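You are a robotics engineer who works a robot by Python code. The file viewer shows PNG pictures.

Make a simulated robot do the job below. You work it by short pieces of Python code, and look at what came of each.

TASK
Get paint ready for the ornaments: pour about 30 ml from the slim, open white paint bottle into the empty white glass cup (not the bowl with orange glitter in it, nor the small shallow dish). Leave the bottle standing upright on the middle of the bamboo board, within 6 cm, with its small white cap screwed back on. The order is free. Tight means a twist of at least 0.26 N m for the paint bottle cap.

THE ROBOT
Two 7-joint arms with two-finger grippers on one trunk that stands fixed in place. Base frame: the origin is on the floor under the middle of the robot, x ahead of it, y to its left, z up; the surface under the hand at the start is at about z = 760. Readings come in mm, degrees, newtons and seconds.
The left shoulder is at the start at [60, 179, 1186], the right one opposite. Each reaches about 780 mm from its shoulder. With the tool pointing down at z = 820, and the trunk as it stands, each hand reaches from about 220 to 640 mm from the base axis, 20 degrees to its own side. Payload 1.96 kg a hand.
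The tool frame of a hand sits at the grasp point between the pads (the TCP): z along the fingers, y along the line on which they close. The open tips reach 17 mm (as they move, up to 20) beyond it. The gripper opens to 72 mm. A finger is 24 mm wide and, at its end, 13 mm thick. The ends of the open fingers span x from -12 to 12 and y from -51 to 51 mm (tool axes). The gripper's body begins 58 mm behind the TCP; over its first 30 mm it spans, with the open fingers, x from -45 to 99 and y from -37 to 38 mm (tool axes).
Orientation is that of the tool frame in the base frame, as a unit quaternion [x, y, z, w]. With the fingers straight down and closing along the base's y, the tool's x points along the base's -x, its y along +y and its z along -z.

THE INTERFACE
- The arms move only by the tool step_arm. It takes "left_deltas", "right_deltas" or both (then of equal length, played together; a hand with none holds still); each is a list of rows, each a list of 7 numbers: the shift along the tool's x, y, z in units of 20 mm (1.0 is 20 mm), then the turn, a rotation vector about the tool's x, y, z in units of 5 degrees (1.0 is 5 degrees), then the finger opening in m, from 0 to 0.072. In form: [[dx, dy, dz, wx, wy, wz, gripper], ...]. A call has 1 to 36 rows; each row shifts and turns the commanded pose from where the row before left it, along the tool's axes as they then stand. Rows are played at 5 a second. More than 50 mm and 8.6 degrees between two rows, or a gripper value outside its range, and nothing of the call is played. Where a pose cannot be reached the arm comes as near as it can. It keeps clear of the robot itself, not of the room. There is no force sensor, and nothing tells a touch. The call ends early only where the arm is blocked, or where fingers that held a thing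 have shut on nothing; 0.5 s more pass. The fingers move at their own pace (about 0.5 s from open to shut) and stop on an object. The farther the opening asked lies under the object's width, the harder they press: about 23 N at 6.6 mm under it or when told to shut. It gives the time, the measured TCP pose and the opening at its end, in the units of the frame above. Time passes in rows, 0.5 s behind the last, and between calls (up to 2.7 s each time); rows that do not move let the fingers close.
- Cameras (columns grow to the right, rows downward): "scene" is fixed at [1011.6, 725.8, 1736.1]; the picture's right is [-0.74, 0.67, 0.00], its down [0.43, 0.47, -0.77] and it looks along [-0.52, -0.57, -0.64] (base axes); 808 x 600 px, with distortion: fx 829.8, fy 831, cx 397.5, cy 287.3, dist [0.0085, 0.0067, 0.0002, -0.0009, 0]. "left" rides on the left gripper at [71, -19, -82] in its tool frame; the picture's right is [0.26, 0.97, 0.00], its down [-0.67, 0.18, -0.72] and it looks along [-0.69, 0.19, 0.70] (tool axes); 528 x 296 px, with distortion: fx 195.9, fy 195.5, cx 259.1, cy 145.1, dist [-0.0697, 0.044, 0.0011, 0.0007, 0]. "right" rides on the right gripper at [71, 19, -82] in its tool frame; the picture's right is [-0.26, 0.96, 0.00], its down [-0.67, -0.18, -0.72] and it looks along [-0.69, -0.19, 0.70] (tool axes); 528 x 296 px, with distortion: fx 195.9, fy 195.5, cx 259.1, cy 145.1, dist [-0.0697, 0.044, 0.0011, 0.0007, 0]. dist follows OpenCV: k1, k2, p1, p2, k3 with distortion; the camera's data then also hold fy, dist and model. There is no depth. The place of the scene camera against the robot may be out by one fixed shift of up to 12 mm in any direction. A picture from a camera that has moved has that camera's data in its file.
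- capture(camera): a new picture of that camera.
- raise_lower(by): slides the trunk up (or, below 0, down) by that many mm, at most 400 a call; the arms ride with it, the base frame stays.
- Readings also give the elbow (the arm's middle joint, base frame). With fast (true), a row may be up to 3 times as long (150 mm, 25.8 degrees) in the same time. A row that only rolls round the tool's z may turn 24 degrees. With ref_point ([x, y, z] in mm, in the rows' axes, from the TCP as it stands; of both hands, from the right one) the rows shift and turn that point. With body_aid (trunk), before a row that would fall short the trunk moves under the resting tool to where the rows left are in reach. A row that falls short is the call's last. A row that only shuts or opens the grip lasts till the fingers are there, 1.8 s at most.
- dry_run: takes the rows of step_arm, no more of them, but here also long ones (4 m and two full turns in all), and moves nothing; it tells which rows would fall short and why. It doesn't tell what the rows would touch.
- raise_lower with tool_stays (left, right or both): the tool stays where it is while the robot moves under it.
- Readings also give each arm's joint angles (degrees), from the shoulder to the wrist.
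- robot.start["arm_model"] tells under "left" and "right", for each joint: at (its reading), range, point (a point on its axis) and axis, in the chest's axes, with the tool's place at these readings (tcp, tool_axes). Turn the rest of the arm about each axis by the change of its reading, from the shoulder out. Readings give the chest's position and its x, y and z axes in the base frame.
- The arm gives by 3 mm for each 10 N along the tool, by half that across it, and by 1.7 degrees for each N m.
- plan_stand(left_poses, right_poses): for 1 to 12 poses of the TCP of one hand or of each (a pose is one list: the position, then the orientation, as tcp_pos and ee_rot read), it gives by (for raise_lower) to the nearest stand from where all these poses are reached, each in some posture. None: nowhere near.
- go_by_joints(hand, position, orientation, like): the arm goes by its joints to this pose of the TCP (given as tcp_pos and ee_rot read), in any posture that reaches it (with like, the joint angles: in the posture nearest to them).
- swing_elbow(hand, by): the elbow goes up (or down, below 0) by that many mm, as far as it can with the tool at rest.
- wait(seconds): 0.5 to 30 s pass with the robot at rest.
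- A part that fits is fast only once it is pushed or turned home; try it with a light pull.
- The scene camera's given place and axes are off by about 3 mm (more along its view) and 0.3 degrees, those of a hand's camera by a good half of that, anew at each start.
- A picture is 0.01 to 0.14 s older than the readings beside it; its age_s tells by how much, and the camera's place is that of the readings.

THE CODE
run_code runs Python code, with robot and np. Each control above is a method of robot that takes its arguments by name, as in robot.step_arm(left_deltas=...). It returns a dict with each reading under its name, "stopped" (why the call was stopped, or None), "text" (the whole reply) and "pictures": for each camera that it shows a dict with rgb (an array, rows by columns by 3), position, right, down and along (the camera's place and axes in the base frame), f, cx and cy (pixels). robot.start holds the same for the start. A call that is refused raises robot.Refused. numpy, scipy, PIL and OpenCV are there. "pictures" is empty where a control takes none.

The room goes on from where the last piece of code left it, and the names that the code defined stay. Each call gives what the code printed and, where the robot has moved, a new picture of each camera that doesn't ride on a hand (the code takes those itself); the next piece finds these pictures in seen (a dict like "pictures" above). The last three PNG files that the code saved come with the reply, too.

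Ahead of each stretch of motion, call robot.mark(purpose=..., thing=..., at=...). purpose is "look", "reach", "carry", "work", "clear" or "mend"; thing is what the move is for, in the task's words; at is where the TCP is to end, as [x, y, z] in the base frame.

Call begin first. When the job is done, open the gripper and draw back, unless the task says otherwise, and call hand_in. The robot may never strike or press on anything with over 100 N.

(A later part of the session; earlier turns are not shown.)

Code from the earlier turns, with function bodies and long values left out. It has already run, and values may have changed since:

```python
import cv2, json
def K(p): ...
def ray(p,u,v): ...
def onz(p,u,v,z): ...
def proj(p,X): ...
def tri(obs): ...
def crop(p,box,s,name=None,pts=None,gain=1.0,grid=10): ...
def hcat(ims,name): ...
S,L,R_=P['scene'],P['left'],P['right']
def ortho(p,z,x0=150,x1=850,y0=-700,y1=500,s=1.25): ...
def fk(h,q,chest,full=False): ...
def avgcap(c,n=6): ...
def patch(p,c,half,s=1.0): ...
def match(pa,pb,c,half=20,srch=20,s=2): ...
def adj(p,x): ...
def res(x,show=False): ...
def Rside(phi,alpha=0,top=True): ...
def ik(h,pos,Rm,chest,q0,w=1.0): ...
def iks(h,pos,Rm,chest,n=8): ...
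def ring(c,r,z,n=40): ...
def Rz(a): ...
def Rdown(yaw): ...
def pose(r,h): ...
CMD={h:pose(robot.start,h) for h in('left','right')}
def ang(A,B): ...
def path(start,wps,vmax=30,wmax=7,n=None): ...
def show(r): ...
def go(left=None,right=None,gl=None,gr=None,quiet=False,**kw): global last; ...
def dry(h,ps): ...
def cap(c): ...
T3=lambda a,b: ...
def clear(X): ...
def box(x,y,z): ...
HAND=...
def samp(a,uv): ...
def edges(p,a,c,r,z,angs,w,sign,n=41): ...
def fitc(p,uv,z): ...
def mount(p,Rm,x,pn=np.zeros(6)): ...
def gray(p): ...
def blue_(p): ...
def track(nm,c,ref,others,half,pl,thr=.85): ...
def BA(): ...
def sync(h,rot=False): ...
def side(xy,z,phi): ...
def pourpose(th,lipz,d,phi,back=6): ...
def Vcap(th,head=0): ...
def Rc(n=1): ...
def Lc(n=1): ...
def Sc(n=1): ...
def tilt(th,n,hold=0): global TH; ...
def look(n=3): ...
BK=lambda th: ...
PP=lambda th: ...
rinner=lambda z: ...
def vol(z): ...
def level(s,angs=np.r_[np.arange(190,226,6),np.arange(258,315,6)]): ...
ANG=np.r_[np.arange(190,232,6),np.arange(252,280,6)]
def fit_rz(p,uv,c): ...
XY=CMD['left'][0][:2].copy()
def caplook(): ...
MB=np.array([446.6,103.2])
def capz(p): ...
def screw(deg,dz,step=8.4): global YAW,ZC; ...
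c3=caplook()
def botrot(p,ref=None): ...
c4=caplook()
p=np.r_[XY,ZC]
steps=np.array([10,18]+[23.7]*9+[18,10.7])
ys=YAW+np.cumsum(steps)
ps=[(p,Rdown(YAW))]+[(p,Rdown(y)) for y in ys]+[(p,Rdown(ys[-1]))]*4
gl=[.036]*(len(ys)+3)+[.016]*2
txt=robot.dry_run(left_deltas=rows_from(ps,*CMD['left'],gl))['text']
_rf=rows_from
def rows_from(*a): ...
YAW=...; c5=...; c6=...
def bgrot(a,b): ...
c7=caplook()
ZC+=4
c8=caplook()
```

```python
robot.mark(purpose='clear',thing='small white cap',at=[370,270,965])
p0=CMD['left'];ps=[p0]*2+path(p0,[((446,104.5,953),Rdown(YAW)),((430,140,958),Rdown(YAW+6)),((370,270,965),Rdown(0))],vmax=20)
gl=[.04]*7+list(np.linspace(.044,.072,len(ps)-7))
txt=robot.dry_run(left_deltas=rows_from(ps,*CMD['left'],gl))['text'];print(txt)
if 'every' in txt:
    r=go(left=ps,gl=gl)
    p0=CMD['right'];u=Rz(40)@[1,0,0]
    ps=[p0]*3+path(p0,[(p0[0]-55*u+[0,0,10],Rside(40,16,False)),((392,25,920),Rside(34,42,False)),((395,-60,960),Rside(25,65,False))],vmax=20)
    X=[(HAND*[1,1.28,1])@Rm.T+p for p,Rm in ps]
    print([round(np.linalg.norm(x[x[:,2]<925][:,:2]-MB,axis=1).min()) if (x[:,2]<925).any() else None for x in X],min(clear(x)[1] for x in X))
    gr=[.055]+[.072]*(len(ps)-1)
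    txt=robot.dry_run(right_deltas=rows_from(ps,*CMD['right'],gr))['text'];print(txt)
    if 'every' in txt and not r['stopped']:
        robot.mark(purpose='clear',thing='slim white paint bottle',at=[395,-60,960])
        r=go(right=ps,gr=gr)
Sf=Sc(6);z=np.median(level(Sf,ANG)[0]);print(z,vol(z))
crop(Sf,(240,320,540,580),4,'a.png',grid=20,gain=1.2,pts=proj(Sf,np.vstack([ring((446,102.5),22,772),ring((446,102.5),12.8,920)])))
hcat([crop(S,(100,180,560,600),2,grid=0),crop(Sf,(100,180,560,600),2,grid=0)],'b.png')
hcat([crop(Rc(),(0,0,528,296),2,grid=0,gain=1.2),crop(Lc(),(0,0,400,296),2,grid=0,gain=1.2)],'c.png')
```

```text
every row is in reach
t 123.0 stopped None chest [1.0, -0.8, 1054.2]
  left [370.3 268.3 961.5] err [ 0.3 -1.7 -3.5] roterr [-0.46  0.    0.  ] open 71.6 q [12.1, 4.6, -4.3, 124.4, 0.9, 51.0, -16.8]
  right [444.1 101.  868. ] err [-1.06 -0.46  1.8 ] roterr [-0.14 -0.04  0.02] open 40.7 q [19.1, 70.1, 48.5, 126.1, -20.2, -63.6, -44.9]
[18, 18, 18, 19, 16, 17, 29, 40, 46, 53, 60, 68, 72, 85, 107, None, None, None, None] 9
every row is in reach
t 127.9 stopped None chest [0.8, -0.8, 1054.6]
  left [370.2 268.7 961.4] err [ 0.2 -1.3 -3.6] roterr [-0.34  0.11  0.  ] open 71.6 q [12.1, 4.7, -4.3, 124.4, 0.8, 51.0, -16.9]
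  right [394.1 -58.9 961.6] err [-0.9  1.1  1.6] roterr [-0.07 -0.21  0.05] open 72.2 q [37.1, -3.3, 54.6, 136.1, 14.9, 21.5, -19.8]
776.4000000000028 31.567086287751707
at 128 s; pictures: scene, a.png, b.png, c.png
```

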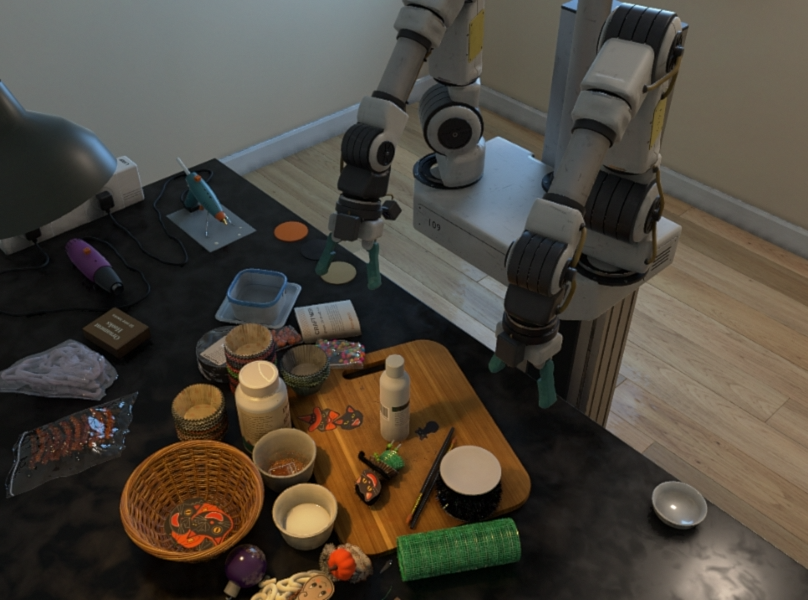

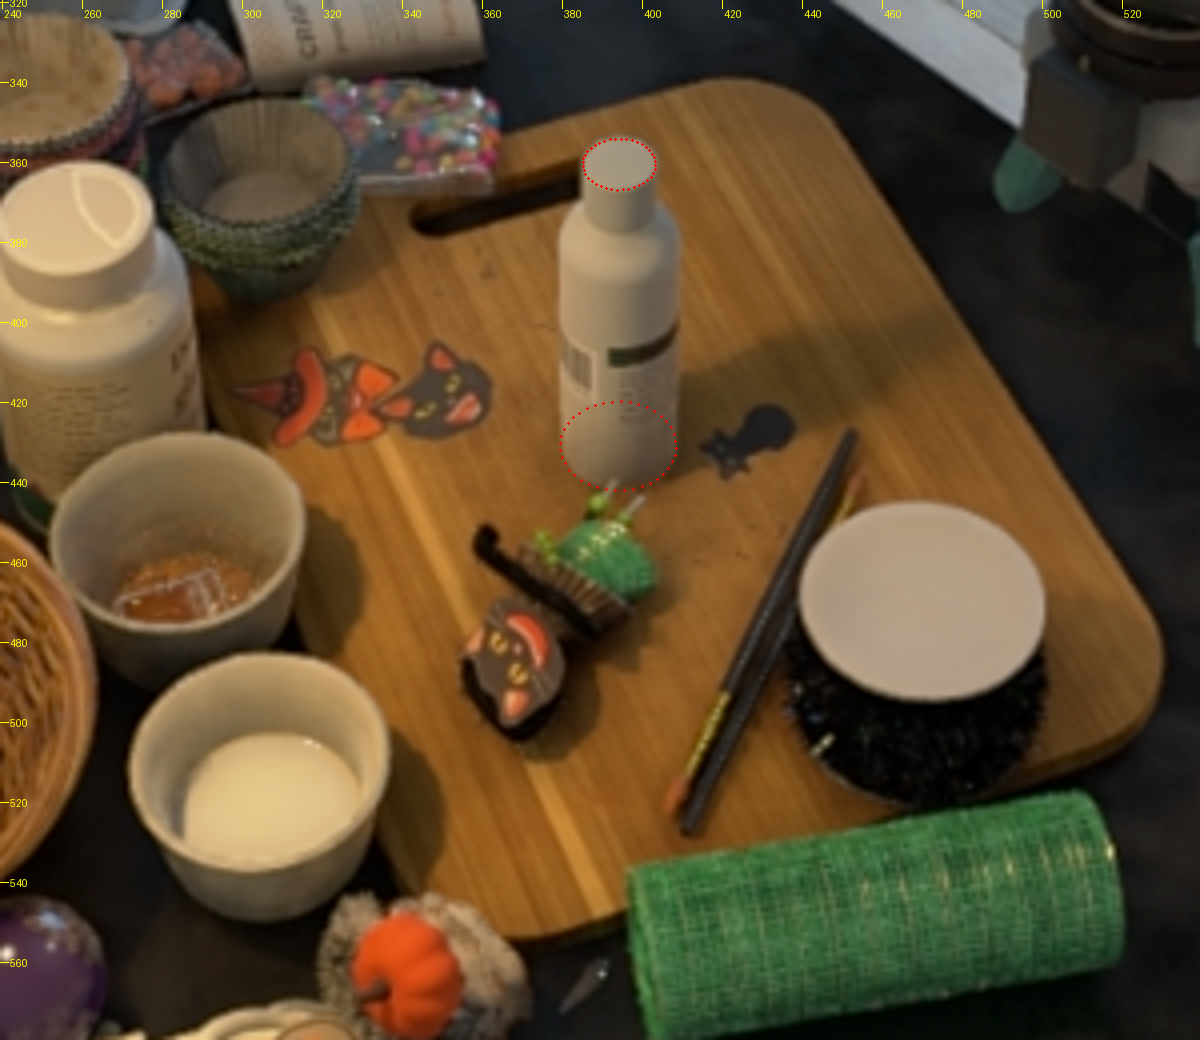

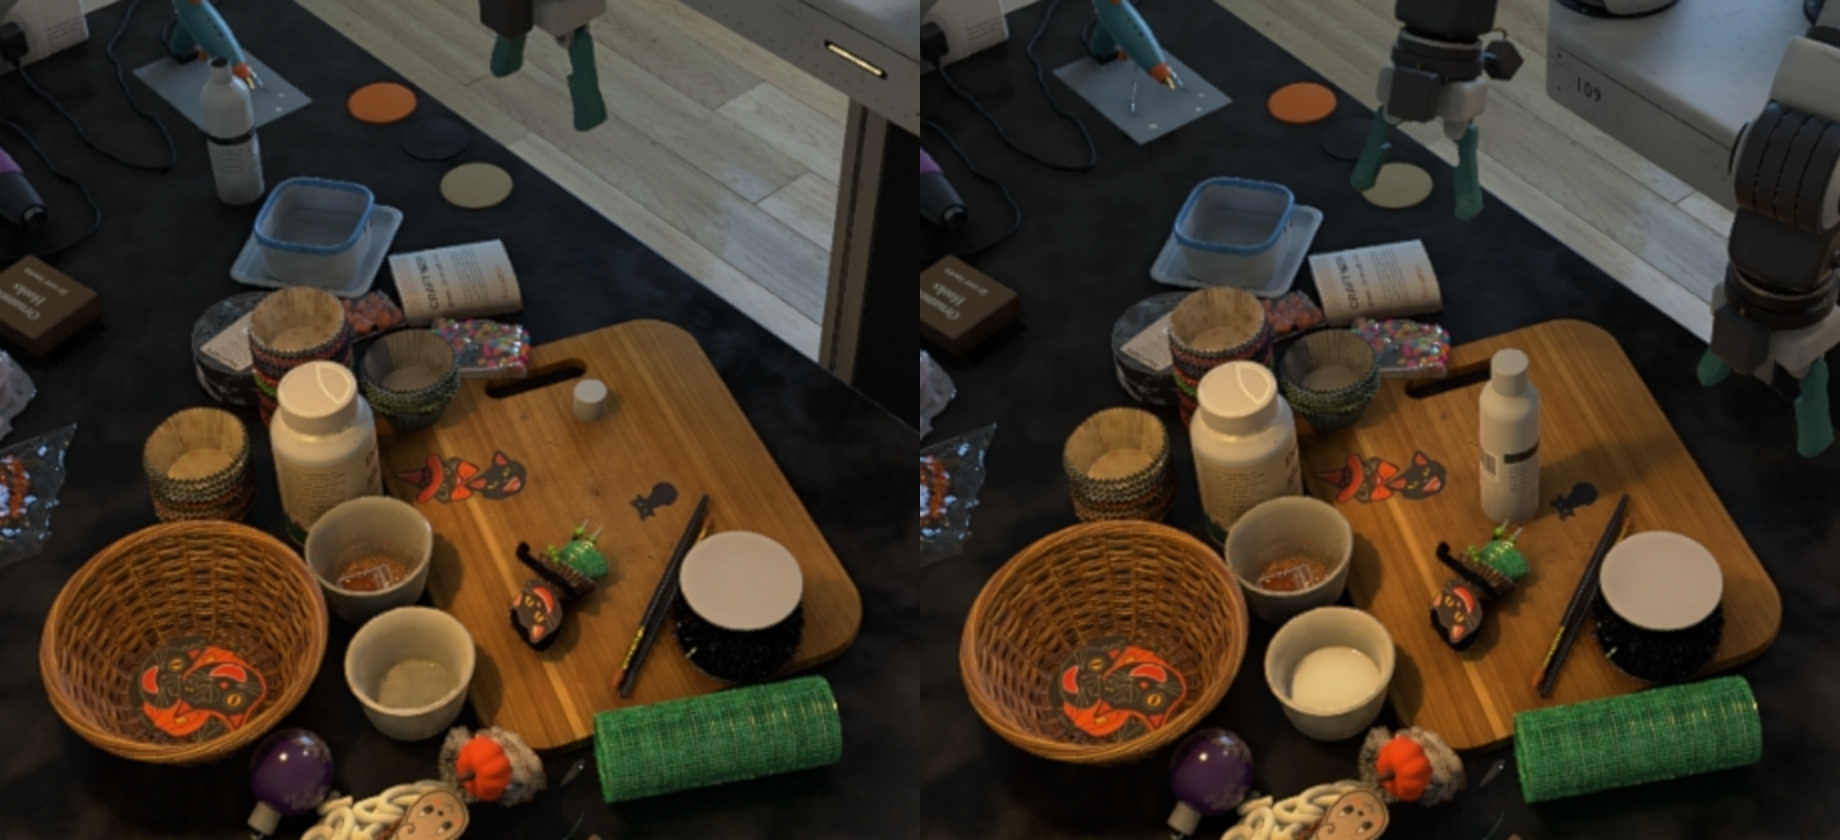

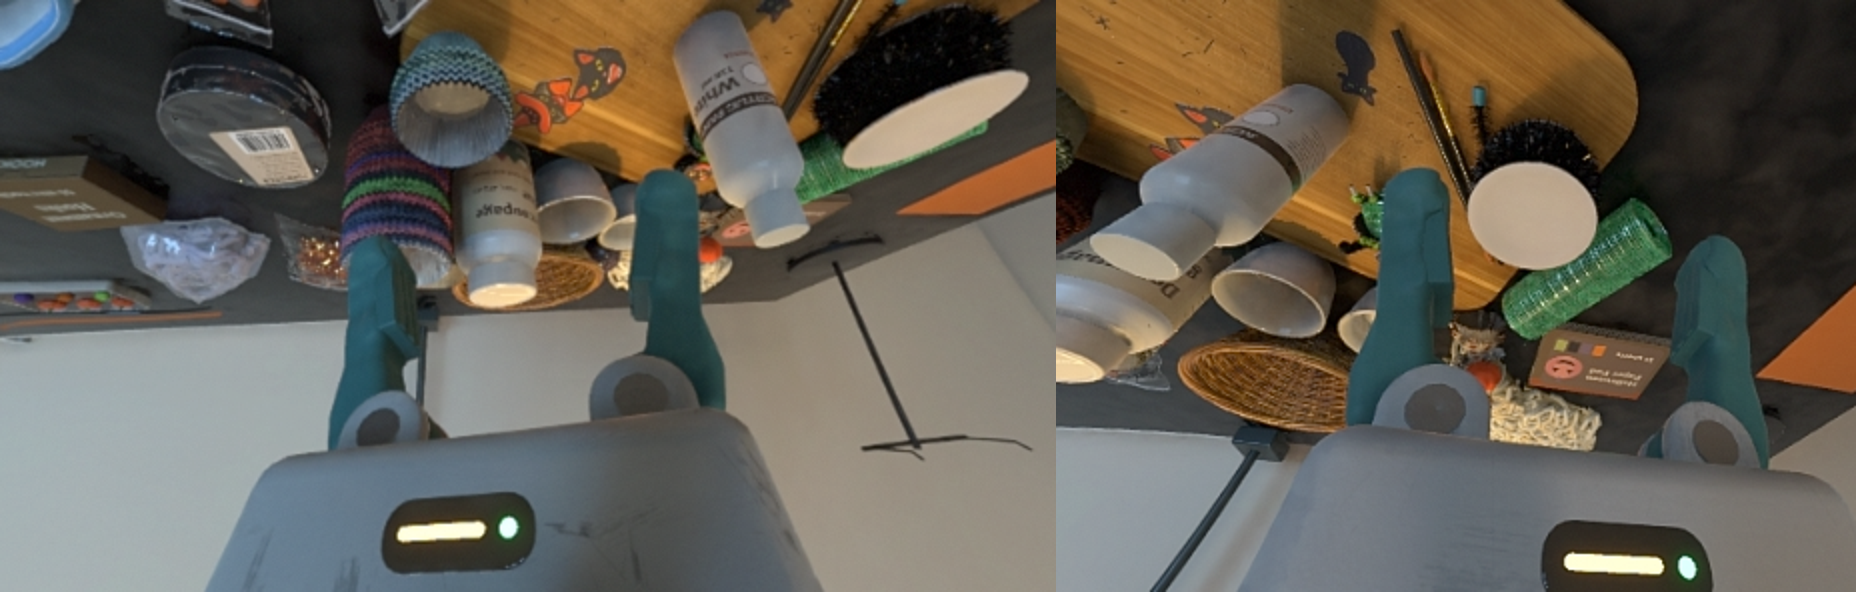

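Request:
hand_in()

```text
Handed in.
```

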